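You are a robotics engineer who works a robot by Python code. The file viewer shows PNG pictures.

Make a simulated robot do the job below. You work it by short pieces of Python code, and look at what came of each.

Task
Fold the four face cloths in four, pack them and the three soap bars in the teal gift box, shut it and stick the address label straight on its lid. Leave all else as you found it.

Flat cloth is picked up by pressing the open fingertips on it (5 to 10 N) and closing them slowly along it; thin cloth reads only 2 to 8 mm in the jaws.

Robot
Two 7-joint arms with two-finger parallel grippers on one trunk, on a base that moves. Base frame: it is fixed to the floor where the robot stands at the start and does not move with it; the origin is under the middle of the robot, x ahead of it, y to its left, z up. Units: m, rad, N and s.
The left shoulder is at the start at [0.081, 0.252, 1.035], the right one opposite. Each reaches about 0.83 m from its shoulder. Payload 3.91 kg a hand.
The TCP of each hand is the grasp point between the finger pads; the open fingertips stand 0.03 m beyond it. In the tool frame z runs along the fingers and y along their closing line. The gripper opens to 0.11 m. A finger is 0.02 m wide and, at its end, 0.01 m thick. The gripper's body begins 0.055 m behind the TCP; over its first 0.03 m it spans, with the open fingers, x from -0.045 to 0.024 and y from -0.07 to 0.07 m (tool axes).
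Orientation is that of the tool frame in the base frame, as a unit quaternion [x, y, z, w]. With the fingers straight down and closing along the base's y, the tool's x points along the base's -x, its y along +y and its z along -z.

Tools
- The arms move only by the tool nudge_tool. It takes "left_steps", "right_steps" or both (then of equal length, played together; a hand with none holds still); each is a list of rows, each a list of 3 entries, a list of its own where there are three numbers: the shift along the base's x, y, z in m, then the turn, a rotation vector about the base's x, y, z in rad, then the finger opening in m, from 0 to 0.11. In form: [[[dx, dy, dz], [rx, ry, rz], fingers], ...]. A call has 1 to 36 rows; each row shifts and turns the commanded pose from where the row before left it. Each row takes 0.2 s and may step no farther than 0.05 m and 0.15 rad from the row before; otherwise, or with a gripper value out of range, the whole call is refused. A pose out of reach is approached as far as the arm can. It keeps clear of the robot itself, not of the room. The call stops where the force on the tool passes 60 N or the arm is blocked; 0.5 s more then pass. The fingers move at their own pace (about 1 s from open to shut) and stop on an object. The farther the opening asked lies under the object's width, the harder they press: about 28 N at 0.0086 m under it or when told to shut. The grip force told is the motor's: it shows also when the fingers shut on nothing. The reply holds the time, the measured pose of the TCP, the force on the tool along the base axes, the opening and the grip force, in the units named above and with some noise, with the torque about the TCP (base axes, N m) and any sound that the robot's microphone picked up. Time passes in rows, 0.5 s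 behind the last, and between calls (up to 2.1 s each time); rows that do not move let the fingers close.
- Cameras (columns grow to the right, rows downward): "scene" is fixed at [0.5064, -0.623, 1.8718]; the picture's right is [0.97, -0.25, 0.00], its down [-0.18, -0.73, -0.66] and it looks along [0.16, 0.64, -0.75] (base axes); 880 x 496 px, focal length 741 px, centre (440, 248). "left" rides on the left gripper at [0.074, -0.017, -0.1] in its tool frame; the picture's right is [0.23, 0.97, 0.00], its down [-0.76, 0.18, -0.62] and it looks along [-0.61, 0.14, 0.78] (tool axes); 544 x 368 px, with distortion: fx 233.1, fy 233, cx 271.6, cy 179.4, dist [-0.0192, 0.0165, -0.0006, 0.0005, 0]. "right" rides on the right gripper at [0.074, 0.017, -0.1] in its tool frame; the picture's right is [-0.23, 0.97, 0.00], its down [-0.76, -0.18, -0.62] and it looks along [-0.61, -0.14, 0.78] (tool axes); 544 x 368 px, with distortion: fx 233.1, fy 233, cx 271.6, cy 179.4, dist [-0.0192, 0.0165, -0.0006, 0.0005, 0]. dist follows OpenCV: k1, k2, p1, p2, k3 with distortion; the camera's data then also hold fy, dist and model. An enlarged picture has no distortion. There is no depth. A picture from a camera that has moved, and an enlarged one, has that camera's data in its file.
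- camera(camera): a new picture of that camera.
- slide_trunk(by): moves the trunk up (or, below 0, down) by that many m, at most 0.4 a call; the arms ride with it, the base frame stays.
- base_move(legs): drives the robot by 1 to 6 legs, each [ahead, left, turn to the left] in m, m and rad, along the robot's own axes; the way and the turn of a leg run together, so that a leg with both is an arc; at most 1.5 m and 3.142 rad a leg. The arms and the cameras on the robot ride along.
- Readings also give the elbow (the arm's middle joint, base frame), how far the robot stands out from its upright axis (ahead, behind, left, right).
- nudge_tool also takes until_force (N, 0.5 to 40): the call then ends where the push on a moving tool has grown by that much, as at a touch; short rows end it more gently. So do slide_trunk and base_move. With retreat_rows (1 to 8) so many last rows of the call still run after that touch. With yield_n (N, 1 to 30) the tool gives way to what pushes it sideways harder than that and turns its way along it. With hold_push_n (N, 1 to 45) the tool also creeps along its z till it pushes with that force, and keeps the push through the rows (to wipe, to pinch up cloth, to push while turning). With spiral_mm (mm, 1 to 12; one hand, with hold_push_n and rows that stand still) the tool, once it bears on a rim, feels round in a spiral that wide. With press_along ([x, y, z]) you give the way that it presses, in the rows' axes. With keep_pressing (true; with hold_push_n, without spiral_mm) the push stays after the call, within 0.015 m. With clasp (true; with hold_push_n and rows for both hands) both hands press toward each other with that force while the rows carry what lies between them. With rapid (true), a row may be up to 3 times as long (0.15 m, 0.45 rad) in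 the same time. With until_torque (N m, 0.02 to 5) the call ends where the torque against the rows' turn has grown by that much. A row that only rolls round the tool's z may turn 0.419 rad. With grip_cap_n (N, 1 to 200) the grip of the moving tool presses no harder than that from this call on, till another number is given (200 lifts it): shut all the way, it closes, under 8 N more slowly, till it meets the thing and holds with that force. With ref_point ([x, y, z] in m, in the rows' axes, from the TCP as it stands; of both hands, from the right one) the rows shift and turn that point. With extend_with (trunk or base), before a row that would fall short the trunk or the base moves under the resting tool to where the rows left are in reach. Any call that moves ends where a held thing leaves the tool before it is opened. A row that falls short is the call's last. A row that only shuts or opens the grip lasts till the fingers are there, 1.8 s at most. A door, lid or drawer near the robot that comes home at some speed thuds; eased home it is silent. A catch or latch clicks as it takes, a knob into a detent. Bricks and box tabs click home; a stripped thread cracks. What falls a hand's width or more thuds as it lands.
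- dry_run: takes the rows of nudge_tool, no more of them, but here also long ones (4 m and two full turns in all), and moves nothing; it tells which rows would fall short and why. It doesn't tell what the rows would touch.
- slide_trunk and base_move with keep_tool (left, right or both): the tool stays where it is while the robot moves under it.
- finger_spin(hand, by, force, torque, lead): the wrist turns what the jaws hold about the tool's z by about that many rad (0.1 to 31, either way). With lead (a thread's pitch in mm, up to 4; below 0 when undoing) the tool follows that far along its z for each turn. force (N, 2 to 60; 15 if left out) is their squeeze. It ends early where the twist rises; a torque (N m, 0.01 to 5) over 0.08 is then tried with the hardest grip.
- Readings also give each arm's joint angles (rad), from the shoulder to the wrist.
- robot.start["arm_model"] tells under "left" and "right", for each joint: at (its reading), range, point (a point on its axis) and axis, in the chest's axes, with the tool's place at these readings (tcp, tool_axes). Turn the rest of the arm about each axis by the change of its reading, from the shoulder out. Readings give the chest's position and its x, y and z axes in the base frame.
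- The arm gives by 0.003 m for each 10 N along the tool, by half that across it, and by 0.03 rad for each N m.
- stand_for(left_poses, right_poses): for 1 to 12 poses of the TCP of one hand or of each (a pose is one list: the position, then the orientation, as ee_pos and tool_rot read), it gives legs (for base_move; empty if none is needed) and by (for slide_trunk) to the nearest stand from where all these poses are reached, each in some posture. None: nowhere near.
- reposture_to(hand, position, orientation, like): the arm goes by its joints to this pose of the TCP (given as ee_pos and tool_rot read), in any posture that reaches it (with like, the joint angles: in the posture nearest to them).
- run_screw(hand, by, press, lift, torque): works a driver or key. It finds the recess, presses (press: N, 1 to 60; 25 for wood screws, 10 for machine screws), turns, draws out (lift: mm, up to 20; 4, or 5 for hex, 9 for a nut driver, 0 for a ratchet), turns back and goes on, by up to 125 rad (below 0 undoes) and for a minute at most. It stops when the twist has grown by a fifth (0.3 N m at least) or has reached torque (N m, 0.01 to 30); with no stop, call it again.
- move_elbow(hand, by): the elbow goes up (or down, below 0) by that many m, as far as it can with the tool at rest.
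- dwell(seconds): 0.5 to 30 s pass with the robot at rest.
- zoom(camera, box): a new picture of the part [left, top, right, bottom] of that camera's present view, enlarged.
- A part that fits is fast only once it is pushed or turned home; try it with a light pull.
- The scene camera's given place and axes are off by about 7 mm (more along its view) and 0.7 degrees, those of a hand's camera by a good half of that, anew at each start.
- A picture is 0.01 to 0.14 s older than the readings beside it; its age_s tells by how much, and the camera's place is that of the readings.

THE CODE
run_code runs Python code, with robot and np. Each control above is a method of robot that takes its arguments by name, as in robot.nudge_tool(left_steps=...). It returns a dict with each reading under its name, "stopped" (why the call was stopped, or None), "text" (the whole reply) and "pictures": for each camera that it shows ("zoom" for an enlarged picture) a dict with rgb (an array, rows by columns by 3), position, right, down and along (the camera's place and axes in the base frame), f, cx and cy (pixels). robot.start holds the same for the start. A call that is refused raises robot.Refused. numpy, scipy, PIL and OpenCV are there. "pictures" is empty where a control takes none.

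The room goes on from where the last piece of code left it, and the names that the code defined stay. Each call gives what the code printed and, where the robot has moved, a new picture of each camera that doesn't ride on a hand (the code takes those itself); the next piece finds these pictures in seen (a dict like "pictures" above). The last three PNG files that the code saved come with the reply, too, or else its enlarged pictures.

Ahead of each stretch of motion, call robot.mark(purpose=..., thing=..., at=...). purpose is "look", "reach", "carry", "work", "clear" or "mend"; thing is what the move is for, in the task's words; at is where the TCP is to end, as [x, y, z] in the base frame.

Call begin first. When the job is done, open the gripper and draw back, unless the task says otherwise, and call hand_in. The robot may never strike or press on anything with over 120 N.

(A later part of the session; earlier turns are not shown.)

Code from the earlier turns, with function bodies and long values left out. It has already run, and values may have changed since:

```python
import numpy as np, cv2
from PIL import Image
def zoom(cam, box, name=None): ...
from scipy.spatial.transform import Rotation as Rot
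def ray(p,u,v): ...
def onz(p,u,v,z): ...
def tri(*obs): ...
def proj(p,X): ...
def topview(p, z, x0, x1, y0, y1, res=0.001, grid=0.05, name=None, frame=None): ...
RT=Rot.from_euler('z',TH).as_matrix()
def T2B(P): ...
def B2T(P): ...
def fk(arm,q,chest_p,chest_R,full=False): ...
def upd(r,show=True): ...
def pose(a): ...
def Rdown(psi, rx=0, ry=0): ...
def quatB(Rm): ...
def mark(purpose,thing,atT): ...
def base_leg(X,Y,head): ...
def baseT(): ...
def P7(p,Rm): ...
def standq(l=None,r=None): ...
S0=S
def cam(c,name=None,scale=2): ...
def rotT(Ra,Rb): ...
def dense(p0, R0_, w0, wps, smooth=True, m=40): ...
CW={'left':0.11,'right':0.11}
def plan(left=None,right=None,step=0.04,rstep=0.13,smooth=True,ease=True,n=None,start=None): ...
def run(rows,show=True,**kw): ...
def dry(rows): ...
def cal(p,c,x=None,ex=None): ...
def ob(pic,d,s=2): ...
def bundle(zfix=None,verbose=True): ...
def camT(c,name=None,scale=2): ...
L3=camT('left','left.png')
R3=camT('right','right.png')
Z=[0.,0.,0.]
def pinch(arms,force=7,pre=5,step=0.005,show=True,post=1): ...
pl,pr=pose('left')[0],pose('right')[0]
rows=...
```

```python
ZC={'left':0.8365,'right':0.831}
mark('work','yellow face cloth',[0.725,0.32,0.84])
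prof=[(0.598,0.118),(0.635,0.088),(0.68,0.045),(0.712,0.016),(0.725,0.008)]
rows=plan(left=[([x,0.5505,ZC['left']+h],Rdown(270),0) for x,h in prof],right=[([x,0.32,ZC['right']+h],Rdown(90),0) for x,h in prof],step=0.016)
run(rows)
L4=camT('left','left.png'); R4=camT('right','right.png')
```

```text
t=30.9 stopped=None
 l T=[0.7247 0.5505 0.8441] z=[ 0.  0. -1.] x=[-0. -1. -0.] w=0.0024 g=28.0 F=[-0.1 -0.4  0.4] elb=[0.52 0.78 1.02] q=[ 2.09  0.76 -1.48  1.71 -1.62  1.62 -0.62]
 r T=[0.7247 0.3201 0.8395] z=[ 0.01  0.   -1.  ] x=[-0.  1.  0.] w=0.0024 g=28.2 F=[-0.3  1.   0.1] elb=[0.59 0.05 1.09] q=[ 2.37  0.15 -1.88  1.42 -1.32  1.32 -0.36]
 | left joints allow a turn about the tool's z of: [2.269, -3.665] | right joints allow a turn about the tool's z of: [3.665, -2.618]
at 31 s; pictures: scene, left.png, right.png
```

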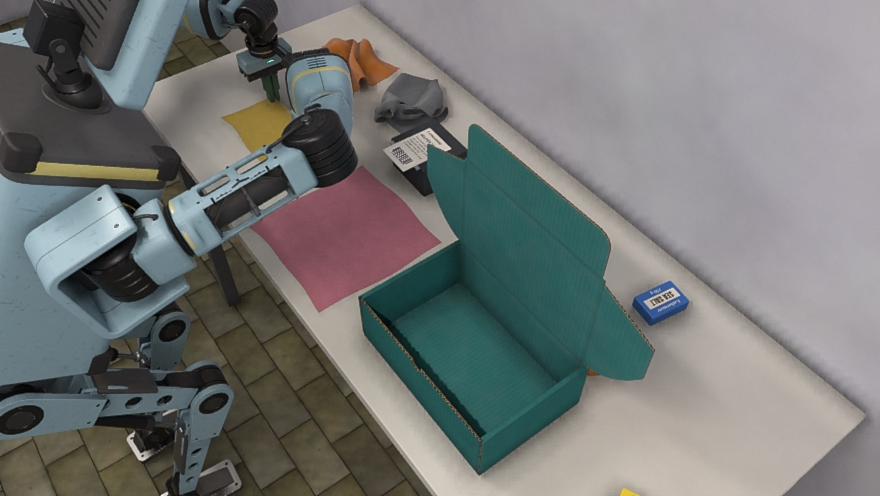

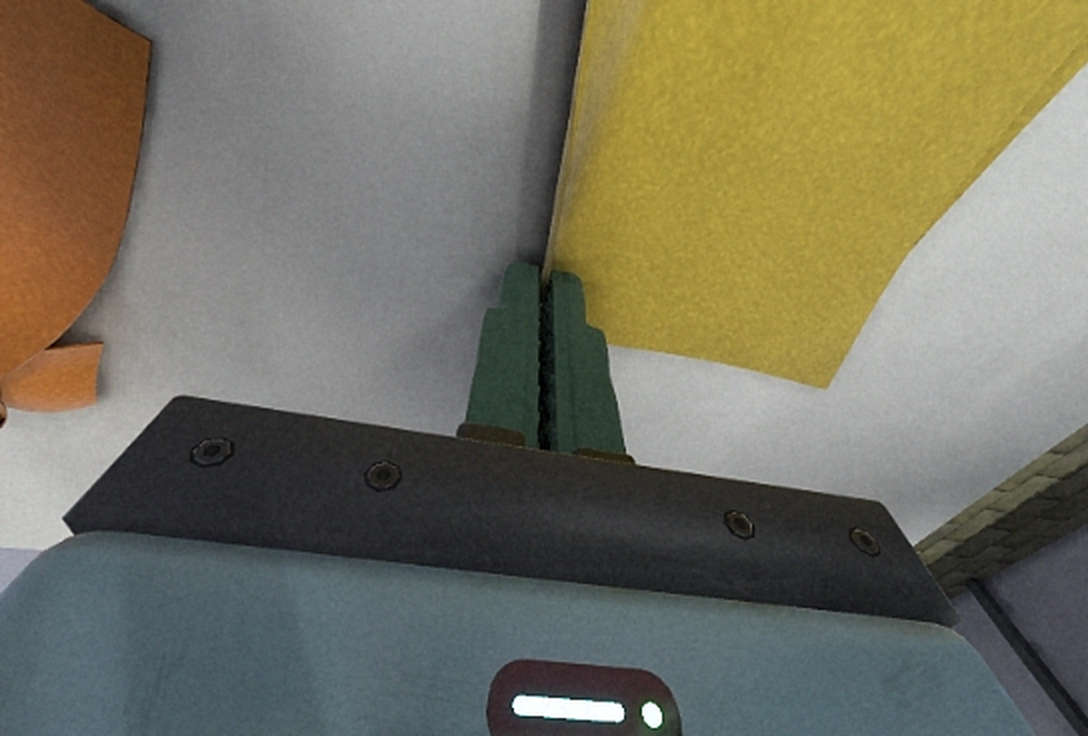

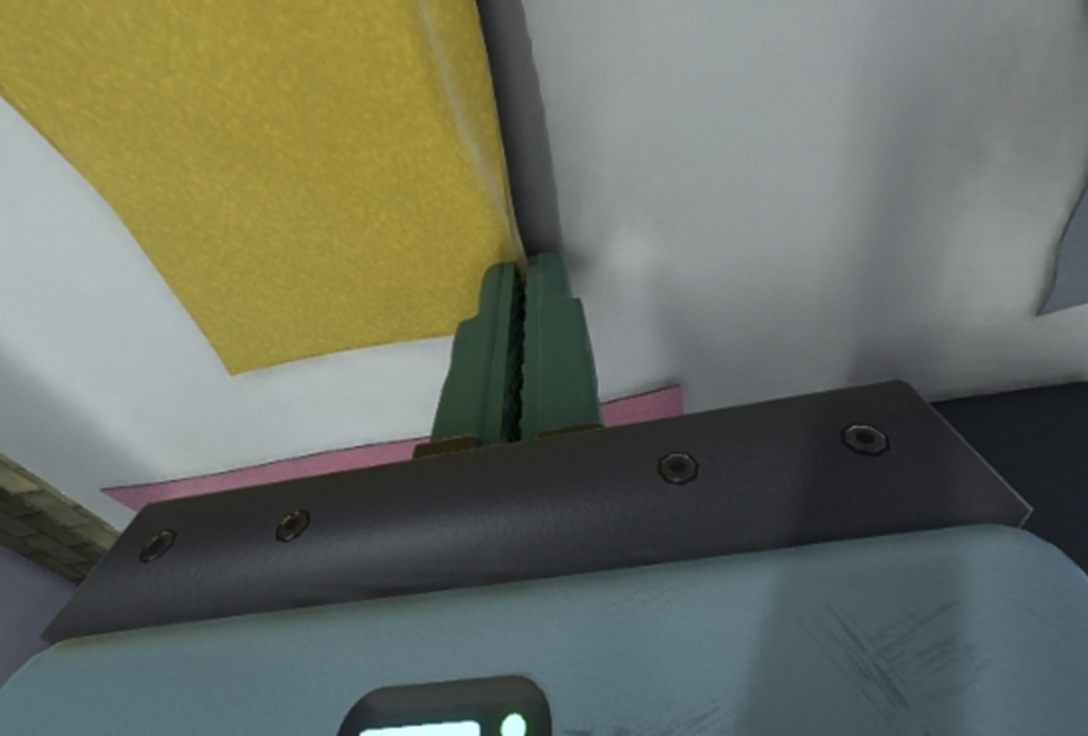

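```python
DZ={'left':0.0065,'right':0.001}   # told height of the fingertips on one layer of cloth, over 0.80
def hand(a,pt,psi,tilt):
    # pt: place of the lowest fingertip corner (X,Y,h over the cloth); hand leans toward its back (-x) by tilt
    R0_=Rdown(psi); Rm=R0_@Rot.from_euler('y',tilt,degrees=True).as_matrix()
    k=-0.01*np.sign(tilt)*min(1,abs(tilt)/10)
    return np.array([pt[0],pt[1],0.80+DZ[a]+pt[2]])-Rm@[k,0,0.03],Rm
def pair(c,phi,d,tilt,h,w=None,tl=None,tr=None):
    u=np.array([np.cos(np.radians(phi)),np.sin(np.radians(phi))]); c=np.array(c,float)
    l=hand('left',[*(c+d*u),h],phi+180,tilt if tl is None else tl); r=hand('right',[*(c-d*u),h],phi,tilt if tr is None else tr)
    return (*l,w),(*r,w)
def plan2(prs,**kw): return plan(left=[p[0] for p in prs],right=[p[1] for p in prs],**kw)
print(pair((0.67,0.436),0,0.052,27,0))
for t in(20,24,28,32):
    prs=[pair((0.735,0.436),90,0.115,0,0.04,0.04),pair((0.70,0.436),45,0.10,t*0.6,0.06,0.04),pair((0.67,0.436),0,0.052,t,0.045,0.04),pair((0.67,0.436),0,0.052,t,0.0,0.04),pair((0.67,0.436),0,0.052,t,0.14,0.04),pair((0.62,0.40),45,0.052,t,0.14,0.04),pair((0.58,0.37),90,0.052,t,0.14,0.04)]
    print(t); dry(plan2(prs))
```

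```text
((array([0.7267, 0.436 , 0.8378]), array([[-0.891,  0.   , -0.454],
       [ 0.   ,  1.   ,  0.   ],
       [ 0.454,  0.   , -0.891]]), None), (array([0.6133, 0.436 , 0.8323]), array([[ 0.891,  0.   ,  0.454],
       [ 0.   , -1.   ,  0.   ],
       [ 0.454,  0.   , -0.891]]), None))
20
DRY 37 rows: every row is in reach
24
DRY 37 rows: every row is in reach
28
DRY 37 rows: every row is in reach
32
DRY 35 rows: every row is in reach
at 31 s; pictures: scene
```

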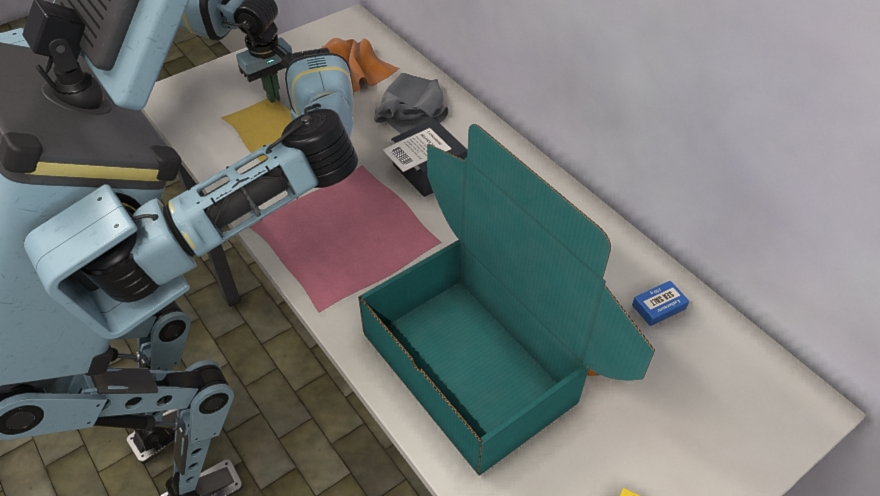

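```python
Sc=cal(S0,'scene')
t0=B2T(robot.start['left_ee_pos']); Rt0=RT.T@Rot.from_quat(robot.start['left_tool_rot']).as_matrix()
def toolpt(u,v,y):
    o,d=ray(Sc,u,v); o=Rt0.T@(o-t0); d=Rt0.T@d; return o+d*(y-o[1])/d[1]
s=170/496; cu,cv_=205,105
for n,(u,v),y in[('cam left',(277,260),-0.03),('cam low',(322,286),-0.035),('cam top',(300,228),-0.01),('back box',(537,285),-0.02),('back box top',(525,220),0.0),('tip',(485,460),-0.06),('tip',(517,456),-0.06),('wrist l',(338,125),0),('wrist r',(486,90),0),('body l',(425,325),-0.06),('body r',(503,312),-0.06),('flange l',(383,215),0),('flange r',(498,205),0)]:
    print(n,toolpt(cu+(u-440)*s,cv_+(v-248)*s,y))
print(proj(Sc,t0+Rt0@[0.074,-0.017,-0.1])[0], (proj(Sc,t0+Rt0@[0.074,-0.017,-0.1])[0]-[cu,cv_])/s+[440,248])
```

```text
cam left [ 0.0945 -0.03   -0.1221]
cam low [ 0.0744 -0.035  -0.1023]
cam top [ 0.0797 -0.01   -0.1273]
back box [-0.0451 -0.02   -0.0659]
back box top [-0.0467  0.     -0.1005]
tip [ 0.0117 -0.06    0.033 ]
tip [-0.0082 -0.06    0.0343]
wrist l [ 0.0413  0.     -0.1861]
wrist r [-0.0447  0.     -0.1945]
body l [ 0.0207 -0.06   -0.0813]
body r [-0.0253 -0.06   -0.0814]
flange l [ 0.0333  0.     -0.1201]
flange r [-0.0335  0.     -0.1144]
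[165.0745 112.5799] [323.5116 270.1154]
at 31 s; pictures: none, as the robot has not moved
```

```python
def shift(a,d,w=None):
    p,Rm=pose(a); return (p+d,Rm,w)
def cat(*rs):
    return {k:sum([r[k] for r in rs],[]) for k in rs[0]}
def still(arms,w,n=1): return {a+'_steps':[[Z,Z,float(w)]]*n for a in arms}
BOTH=['left','right']
mark('clear','yellow face cloth',[0.737,0.32,0.87])
run(still(BOTH,0.016),show=False)
prs=[pair((0.736,0.4355),90,0.1155,0,0.016,0.036),pair((0.738,0.4355),90,0.1155,0,0.045,0.04)]
run(plan2(prs,step=0.015),show=False)
mark('reach','yellow face cloth',[0.613,0.436,0.877])
prs=[pair((0.70,0.436),45,0.10,15,0.06,0.04),pair((0.67,0.436),0,0.052,25,0.045,0.04)]
run(plan2(prs))
L4=camT('left','left.png'); R4=camT('right','right.png')
```

```text
t=40.5 stopped=None
 l T=[0.726  0.4351 0.8824] z=[-0.42  0.   -0.91] x=[-0.91  0.01  0.42] w=0.0386 g=0.2 F=[ 0.4  1.1 -0.2] elb=[0.59 0.65 1.05] q=[ 2.23  0.31 -1.63  1.19 -1.16  1.84 -2.23]
 r T=[0.6145 0.436  0.8773] z=[ 0.42  0.01 -0.91] x=[ 0.91 -0.01  0.42] w=0.0394 g=0.0 F=[ 0.  -0.2  0.1] elb=[0.55 0.15 1.18] q=[ 2.65 -0.17 -1.92  1.75 -1.59  1.21  1.93]
 | left joints allow a turn about the tool's z of: [0.698, -5.585] | right joints allow a turn about the tool's z of: [1.047, -4.887]
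at 40 s; pictures: scene, left.png, right.png
```

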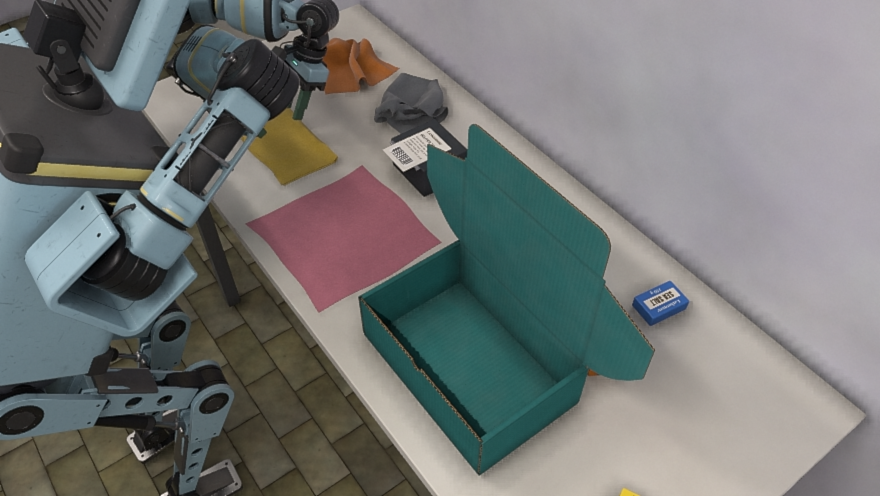

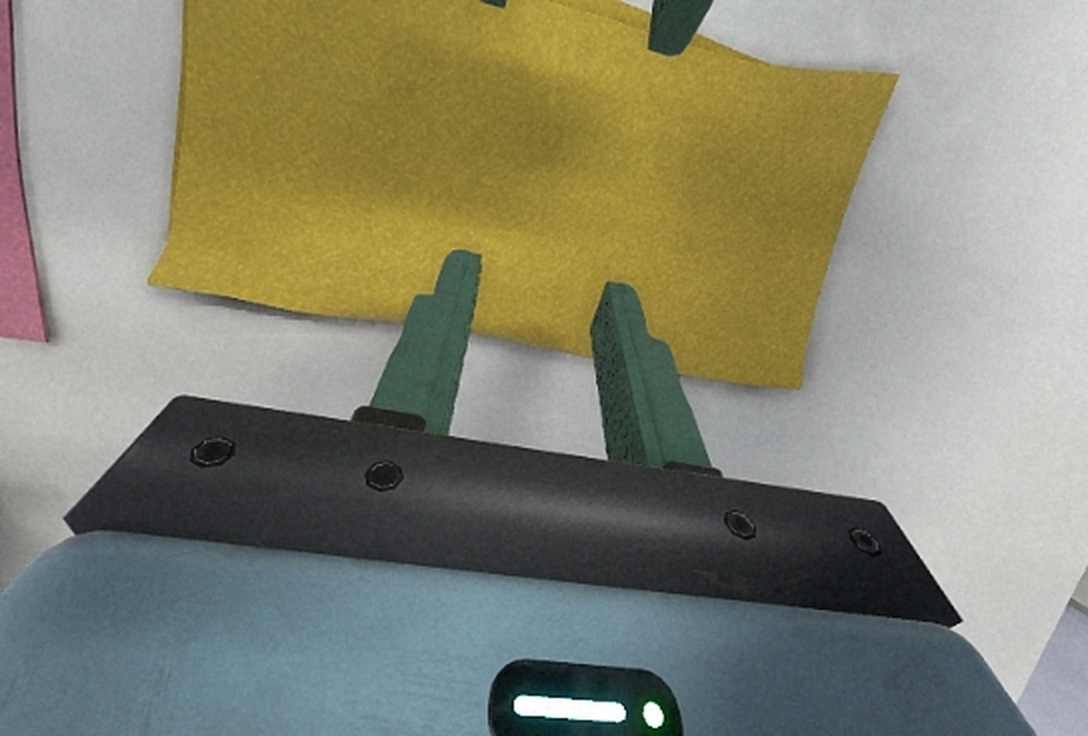

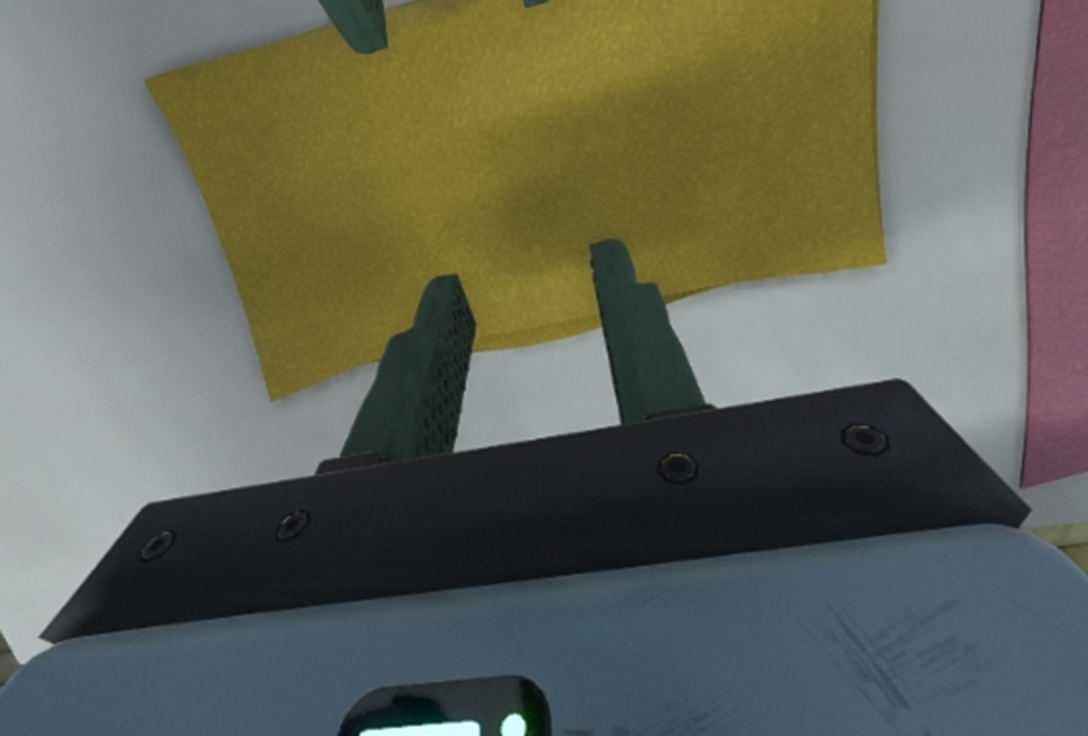

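```python
def two(Lc,Rc,z,x0,x1,y0,y1,res=0.0005,grid=0.02,name='top.png'):
    a=topview(Lc,z,x0,x1,y0,y1,res=res,grid=grid); b=topview(Rc,z,x0,x1,y0,y1,res=res,grid=grid)
    Image.fromarray(np.hstack([a,b])).save(name)
two(L4,R4,0.806,0.55,0.79,0.26,0.62)
for n,p,pp in(('L',L4,[(148,282),(802,389),(899,74)]),('R',R4,[(145,79),(272,401),(886,263)])):
    print(n,[onz(p,u/2,v/2,0.806) for u,v in pp])
```

```text
L [array([0.741 , 0.2911, 0.806 ]), array([0.736 , 0.5747, 0.806 ]), array([0.5998, 0.5699, 0.806 ])]
R [array([0.7356, 0.5772, 0.806 ]), array([0.5965, 0.573 , 0.806 ]), array([0.6051, 0.3078, 0.806 ])]
at 40 s; pictures: top.png
```

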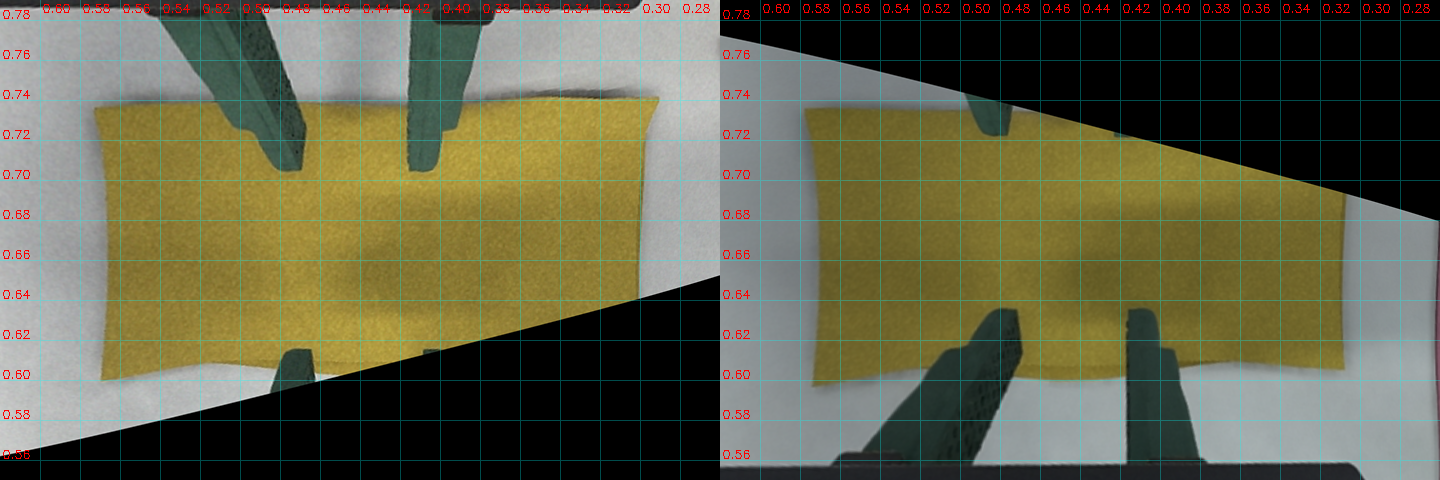

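```python
def pinch(arms,force=7,pre=6,step=0.004,show=True,post=1):
    rows={}
    n=max(int(np.ceil((CW[a]-0.012)/step-1e-6)) for a in arms)
    for a in arms:
        w0=CW[a]; rr=[[Z,Z,float(w0)]]*pre
        rr+=[[[0,0,-1e-4*(-1)**i],Z,float(w)] for i,w in enumerate(np.linspace(w0,0.012,n+1)[1:])]
        rr+=[[Z,Z,0.0]]*(1+post); rows[a+'_steps']=rr
    return run(rows,hold_push_n=force,press_along=[0,0,-1],show=show)
mark('reach','yellow face cloth',[0.613,0.44,0.834])
run(plan(left=[(*hand('left',[0.722,0.434,0.005],180,25),0.04)],right=[(*hand('right',[0.620,0.440,0.005],0,25),0.04)],step=0.018),show=False)
pinch(BOTH,force=8)
L4=camT('left','left.png'); R4=camT('right','right.png')
```

```text
t=50.4 stopped=None
 l T=[0.7252 0.4339 0.8386] z=[-0.42 -0.01 -0.91] x=[-0.91 -0.    0.42] w=0.0046 g=2.6 F=[-0.8  1.3  7.4] elb=[0.59 0.65 1.03] q=[ 2.16  0.31 -1.66  1.18 -1.2   1.77 -2.25]
 r T=[0.6162 0.4404 0.8323] z=[ 0.43 -0.   -0.9 ] x=[0.9  0.01 0.43] w=0.0041 g=28.5 F=[ 0.4 -1.1  9.2] elb=[0.58 0.15 1.09] q=[ 2.35 -0.15 -1.82  1.72 -1.85  1.41  1.92]
 | left joints allow a turn about the tool's z of: [0.698, -5.585] | right joints allow a turn about the tool's z of: [1.396, -1.571]
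at 50 s; pictures: scene, left.png, right.png
```

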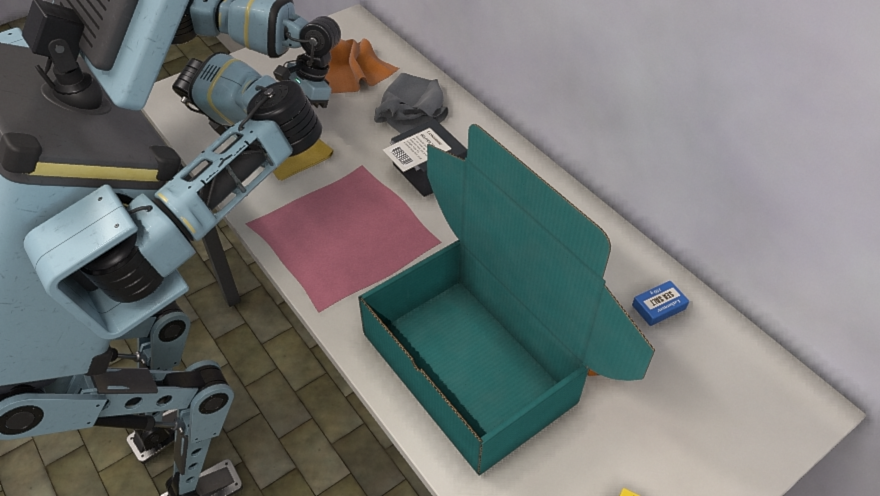

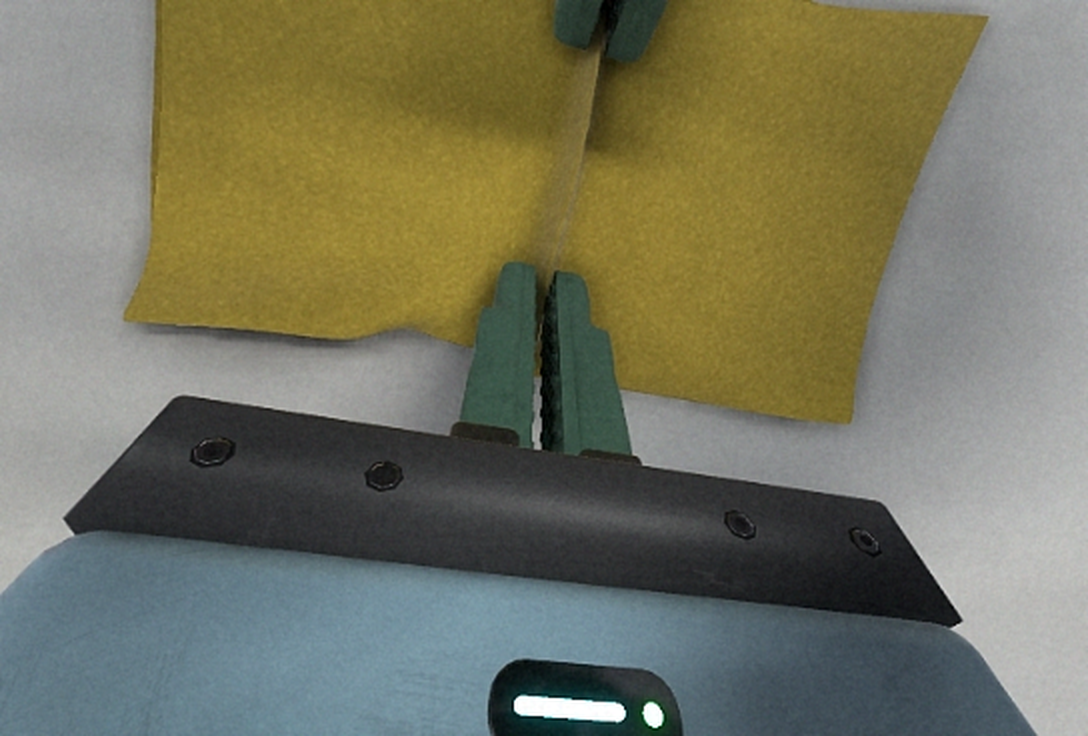

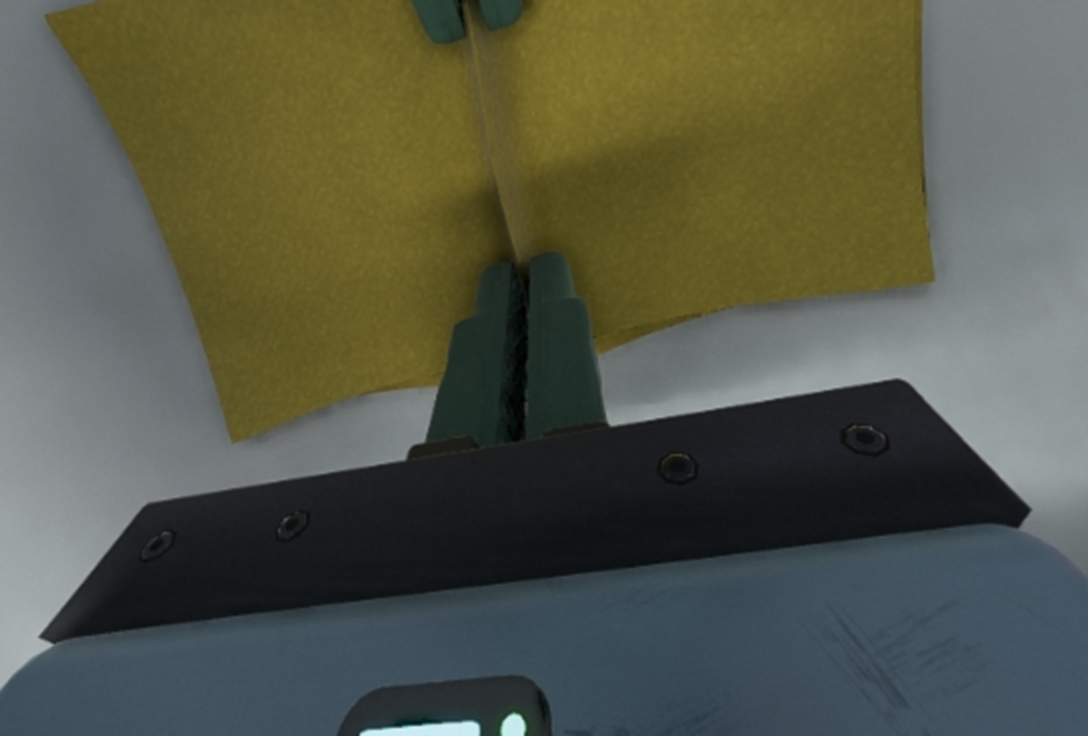

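```python
mark('work','yellow face cloth',[0.685,0.31,0.97])
prs=[pair((0.671,0.437),-3,0.0505,25,0.014,0),pair((0.671,0.437),-2,0.05,25,0.08,0),pair((0.675,0.425),15,0.0495,25,0.14,0),pair((0.68,0.395),52,0.049,25,0.148,0),pair((0.685,0.365),90,0.049,25,0.14,0)]
rows=plan2(prs,step=0.02,rstep=0.12); dry(rows)
run(rows)
L4=camT('left','left.png'); R4=camT('right','right.png'); z=zoom('scene',[150,40,380,230],'z1.png')
```

```text
DRY 20 rows: every row is in reach
t=54.9 stopped=None
 l T=[0.6852 0.4165 0.9748] z=[-0.   -0.43 -0.9 ] x=[-0.   -0.9   0.43] w=0.0027 g=28.5 F=[ 0.8 -6.9 -1.2] elb=[0.52 0.76 1.13] q=[ 2.52  0.67 -1.71  1.8  -1.07  1.2  -0.51]
 r T=[0.685  0.3142 0.9696] z=[ 0.    0.42 -0.91] x=[-0.    0.91  0.42] w=0.0038 g=27.7 F=[0.3 6.5 0.5] elb=[ 0.57 -0.05  1.07] q=[ 2.26  0.45 -1.38  1.71 -1.33  1.36 -0.28]
 | left joints allow a turn about the tool's z of: [2.618, -3.84] | right joints allow a turn about the tool's z of: [3.665, -2.618]
at 56 s; pictures: scene, left.png, right.png, z1.png
```

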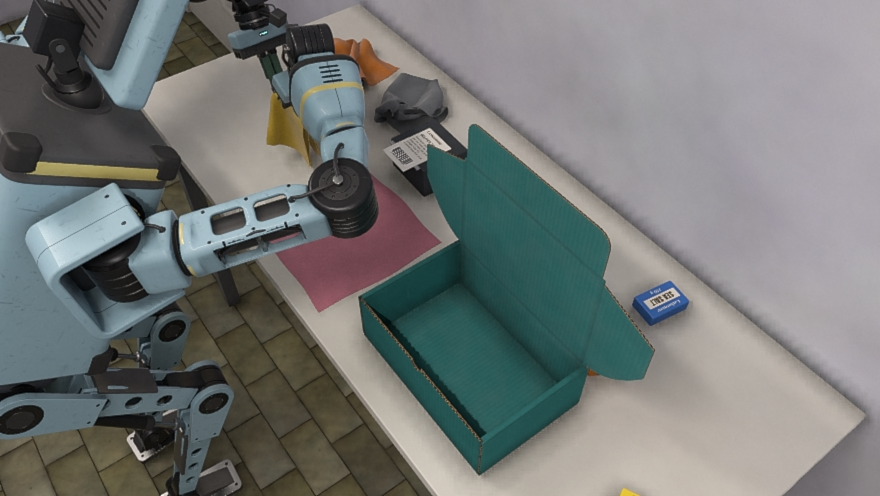

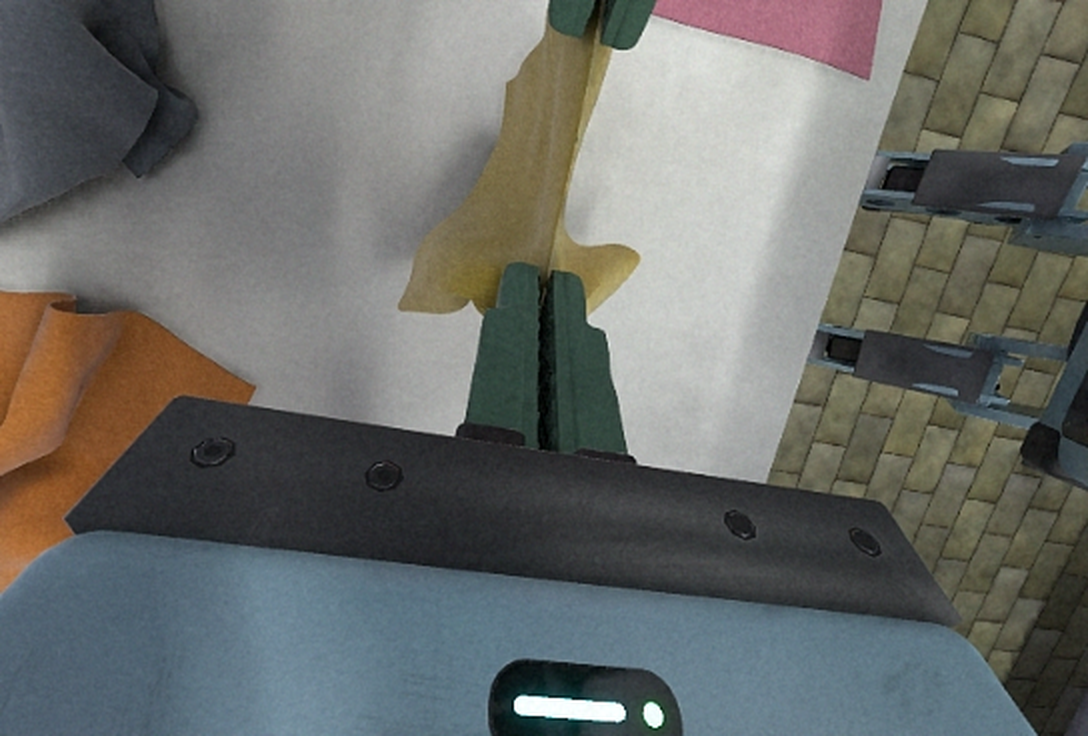

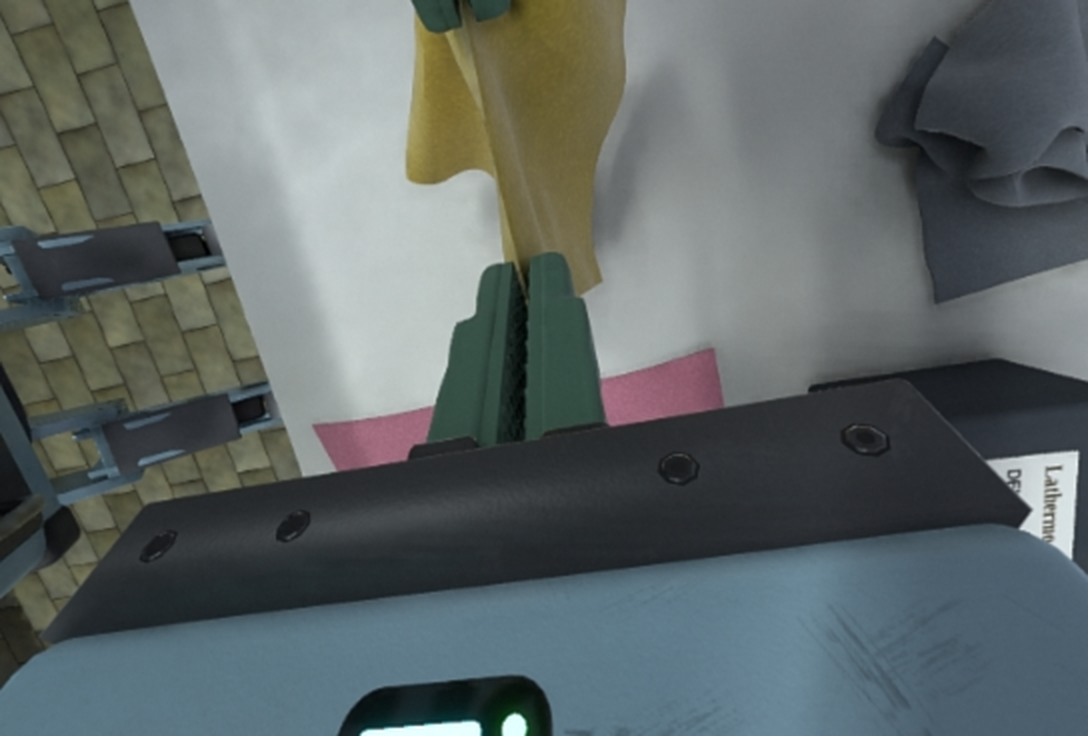

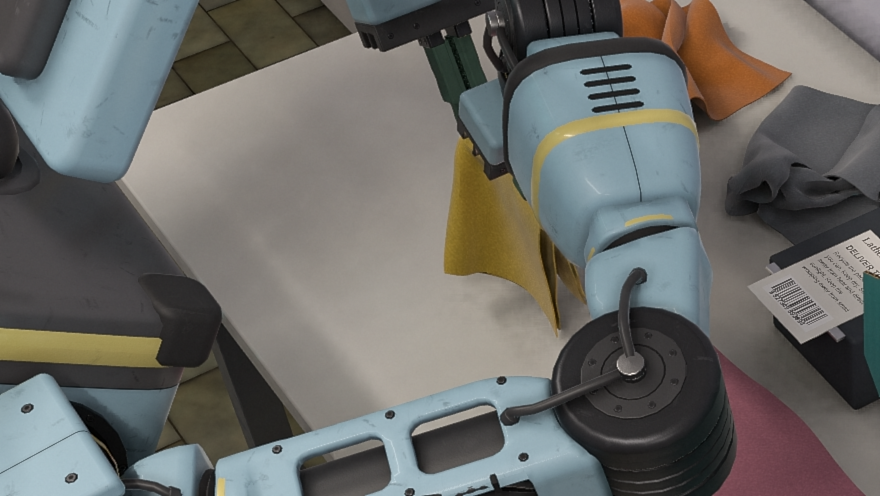

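```python
a=zoom('left',[170,0,370,170]); b=zoom('right',[170,0,370,170]); 
Image.fromarray(np.hstack([a['rgb'],b['rgb']])).resize((1632,552),Image.LANCZOS).save('z1.png')
z=zoom('scene',[240,80,340,180],'z2.png')
S4=cal(z,'scene')
# spacing of the fingertips as each camera sees the other hand
for n,p,o in(('L',L4,'right'),('R',R4,'left')):
    t,Rm=pose(o); print(n,2*proj(p,[t+Rm@[x,y,0.03] for x in(-0.01,0.01) for y in(-0.012,0.012)]))
```

```text
L [[625.6782  21.7323]
 [548.859   -0.5585]
 [618.8944  76.1125]
 [539.2827  54.4952]]
R [[507.8148 -37.533 ]
 [424.2961 -12.7516]
 [517.3598  22.4493]
 [430.7192  46.4859]]
at 56 s; pictures: z1.png, z2.png
```

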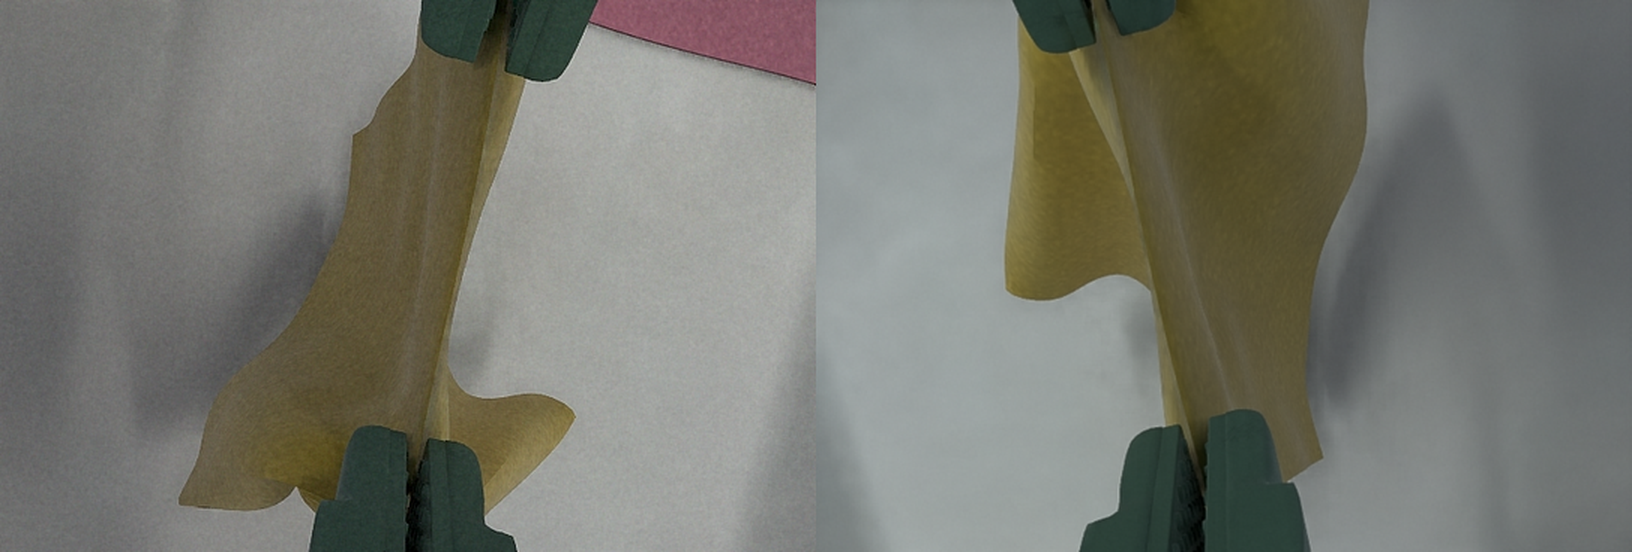

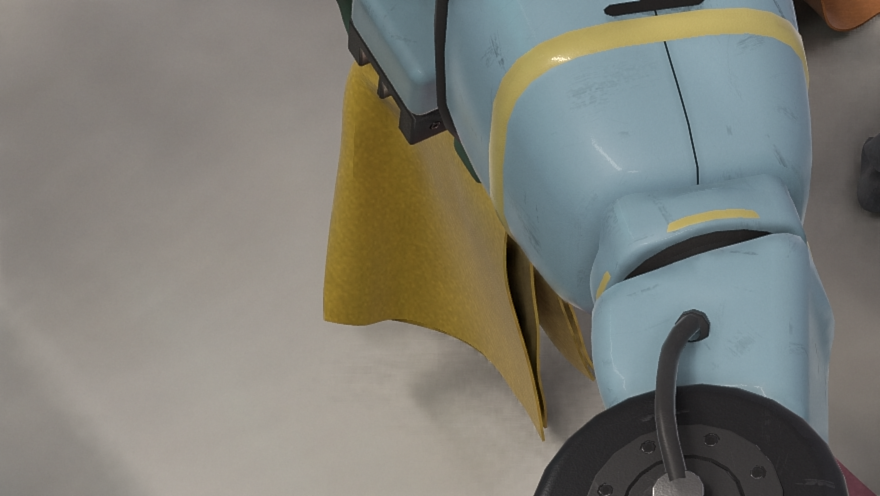

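```python
mark('work','yellow face cloth',[0.525,0.318,0.845])
prof=[(0.675,0.113),(0.635,0.10),(0.59,0.066),(0.548,0.027),(0.525,0.013)]
rows=plan2([pair((x,0.365),90,0.0455,25,h,0) for x,h in prof],step=0.016); dry(rows)
run(rows)
L4=camT('left','left.png'); R4=camT('right','right.png')
```

```text
DRY 15 rows: every row is in reach
t=59.4 stopped=None
 l T=[0.5249 0.4153 0.8493] z=[-0.   -0.42 -0.91] x=[ 0.   -0.91  0.42] w=0.0027 g=27.6 F=[ 0.9 -3.4  0. ] elb=[0.5  0.79 1.1 ] q=[ 2.44  0.8  -1.92  2.44 -1.57  0.9   0.04]
 r T=[0.525  0.3142 0.8446] z=[-0.    0.42 -0.91] x=[0.01 0.91 0.42] w=0.0038 g=28.4 F=[-0.   2.6  0.6] elb=[ 0.56 -0.07  1.02] q=[ 2.1   0.53 -1.58  2.32 -1.74  1.16  0.25]
 | left joints allow a turn about the tool's z of: [2.967, -2.967] | right joints allow a turn about the tool's z of: [2.793, -3.316]
at 59 s; pictures: scene, left.png, right.png
```

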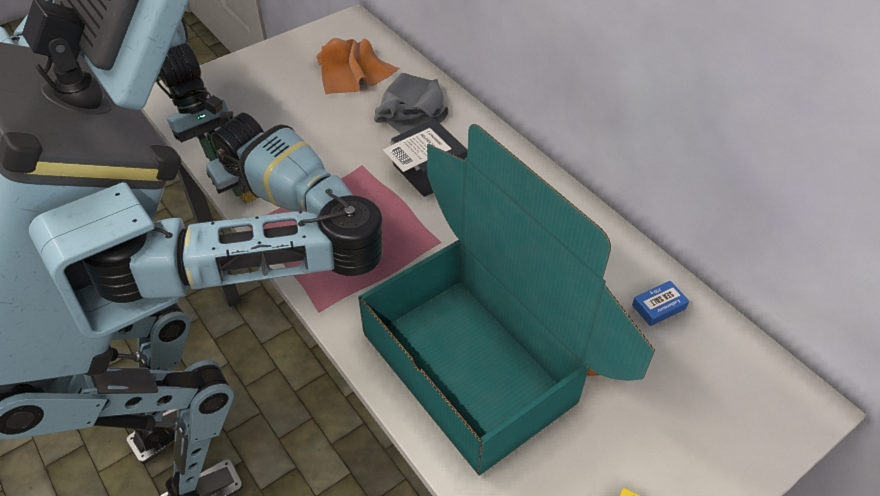

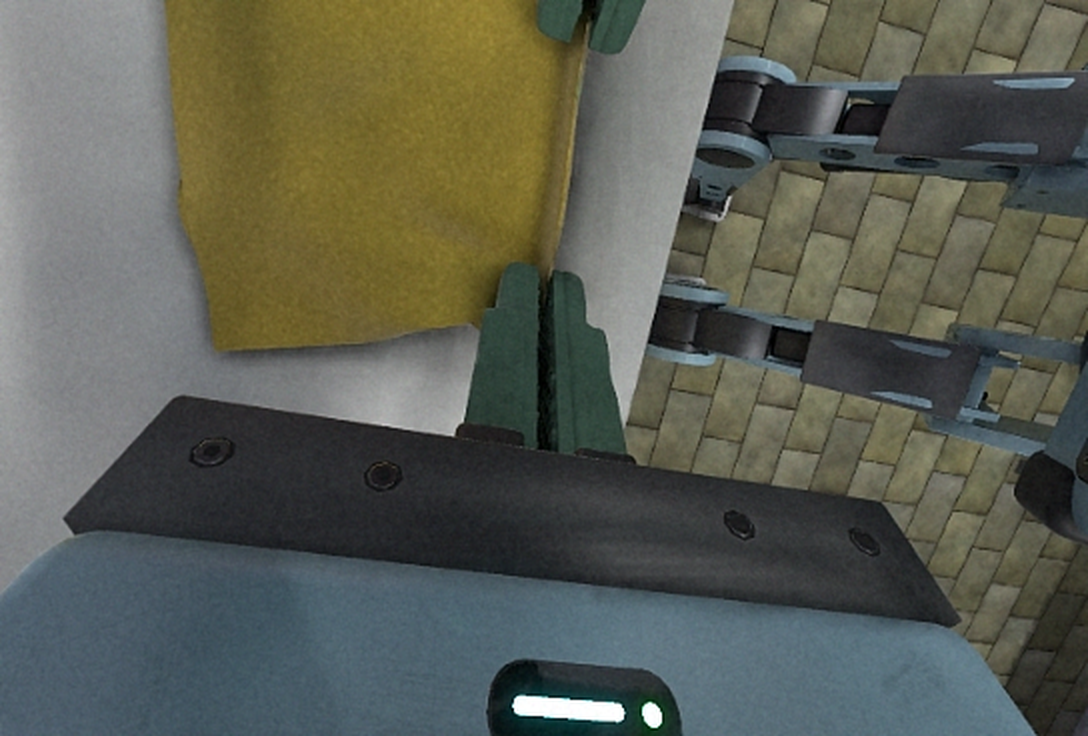

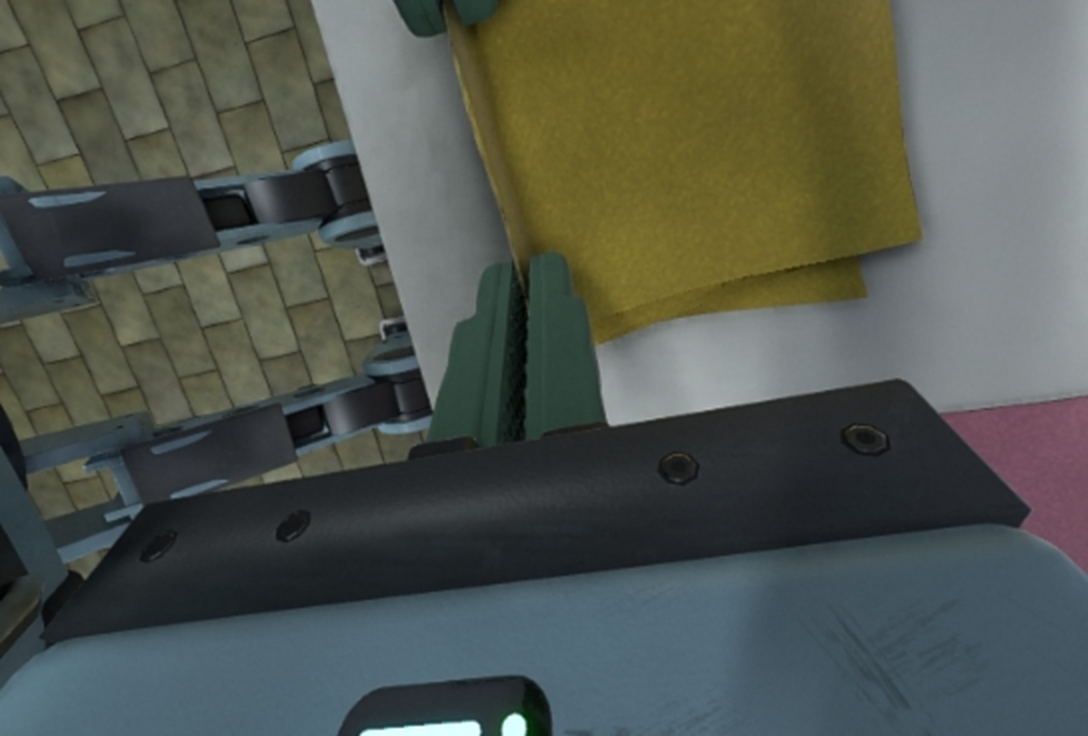

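```python
mark('clear','yellow face cloth',[0.56,0.30,0.90])
run(still(BOTH,0.016),show=False)
prs=[pair((0.517,0.365),90,0.047,25,0.022,0.036),pair((0.52,0.365),90,0.052,25,0.05,0.04),pair((0.56,0.35),90,0.065,22,0.085,0.04)]
run(plan2(prs,step=0.02))
L4=camT('left','left.png'); R4=camT('right','right.png')
two(L4,R4,0.81,0.46,0.72,0.24,0.50,res=0.0004)
```

```text
t=61.8 stopped=None
 l T=[0.5601 0.4171 0.9234] z=[-0.   -0.37 -0.93] x=[ 0.   -0.93  0.37] w=0.0400 g=0.0 F=[ 0.4 -0.1 -0.5] elb=[0.5  0.79 1.13] q=[ 2.57  0.78 -1.79  2.29 -1.25  1.06 -0.13]
 r T=[0.5597 0.2831 0.9173] z=[ 0.    0.37 -0.93] x=[-0.    0.93  0.37] w=0.0402 g=0.1 F=[-0.2 -0.1  0.2] elb=[ 0.55 -0.09  1.06] q=[ 2.23  0.61 -1.44  2.23 -1.44  1.28  0.07]
 | left joints allow a turn about the tool's z of: [2.967, -3.316] | right joints allow a turn about the tool's z of: [2.967, -2.967]
at 62 s; pictures: scene, left.png, right.png, top.png
```

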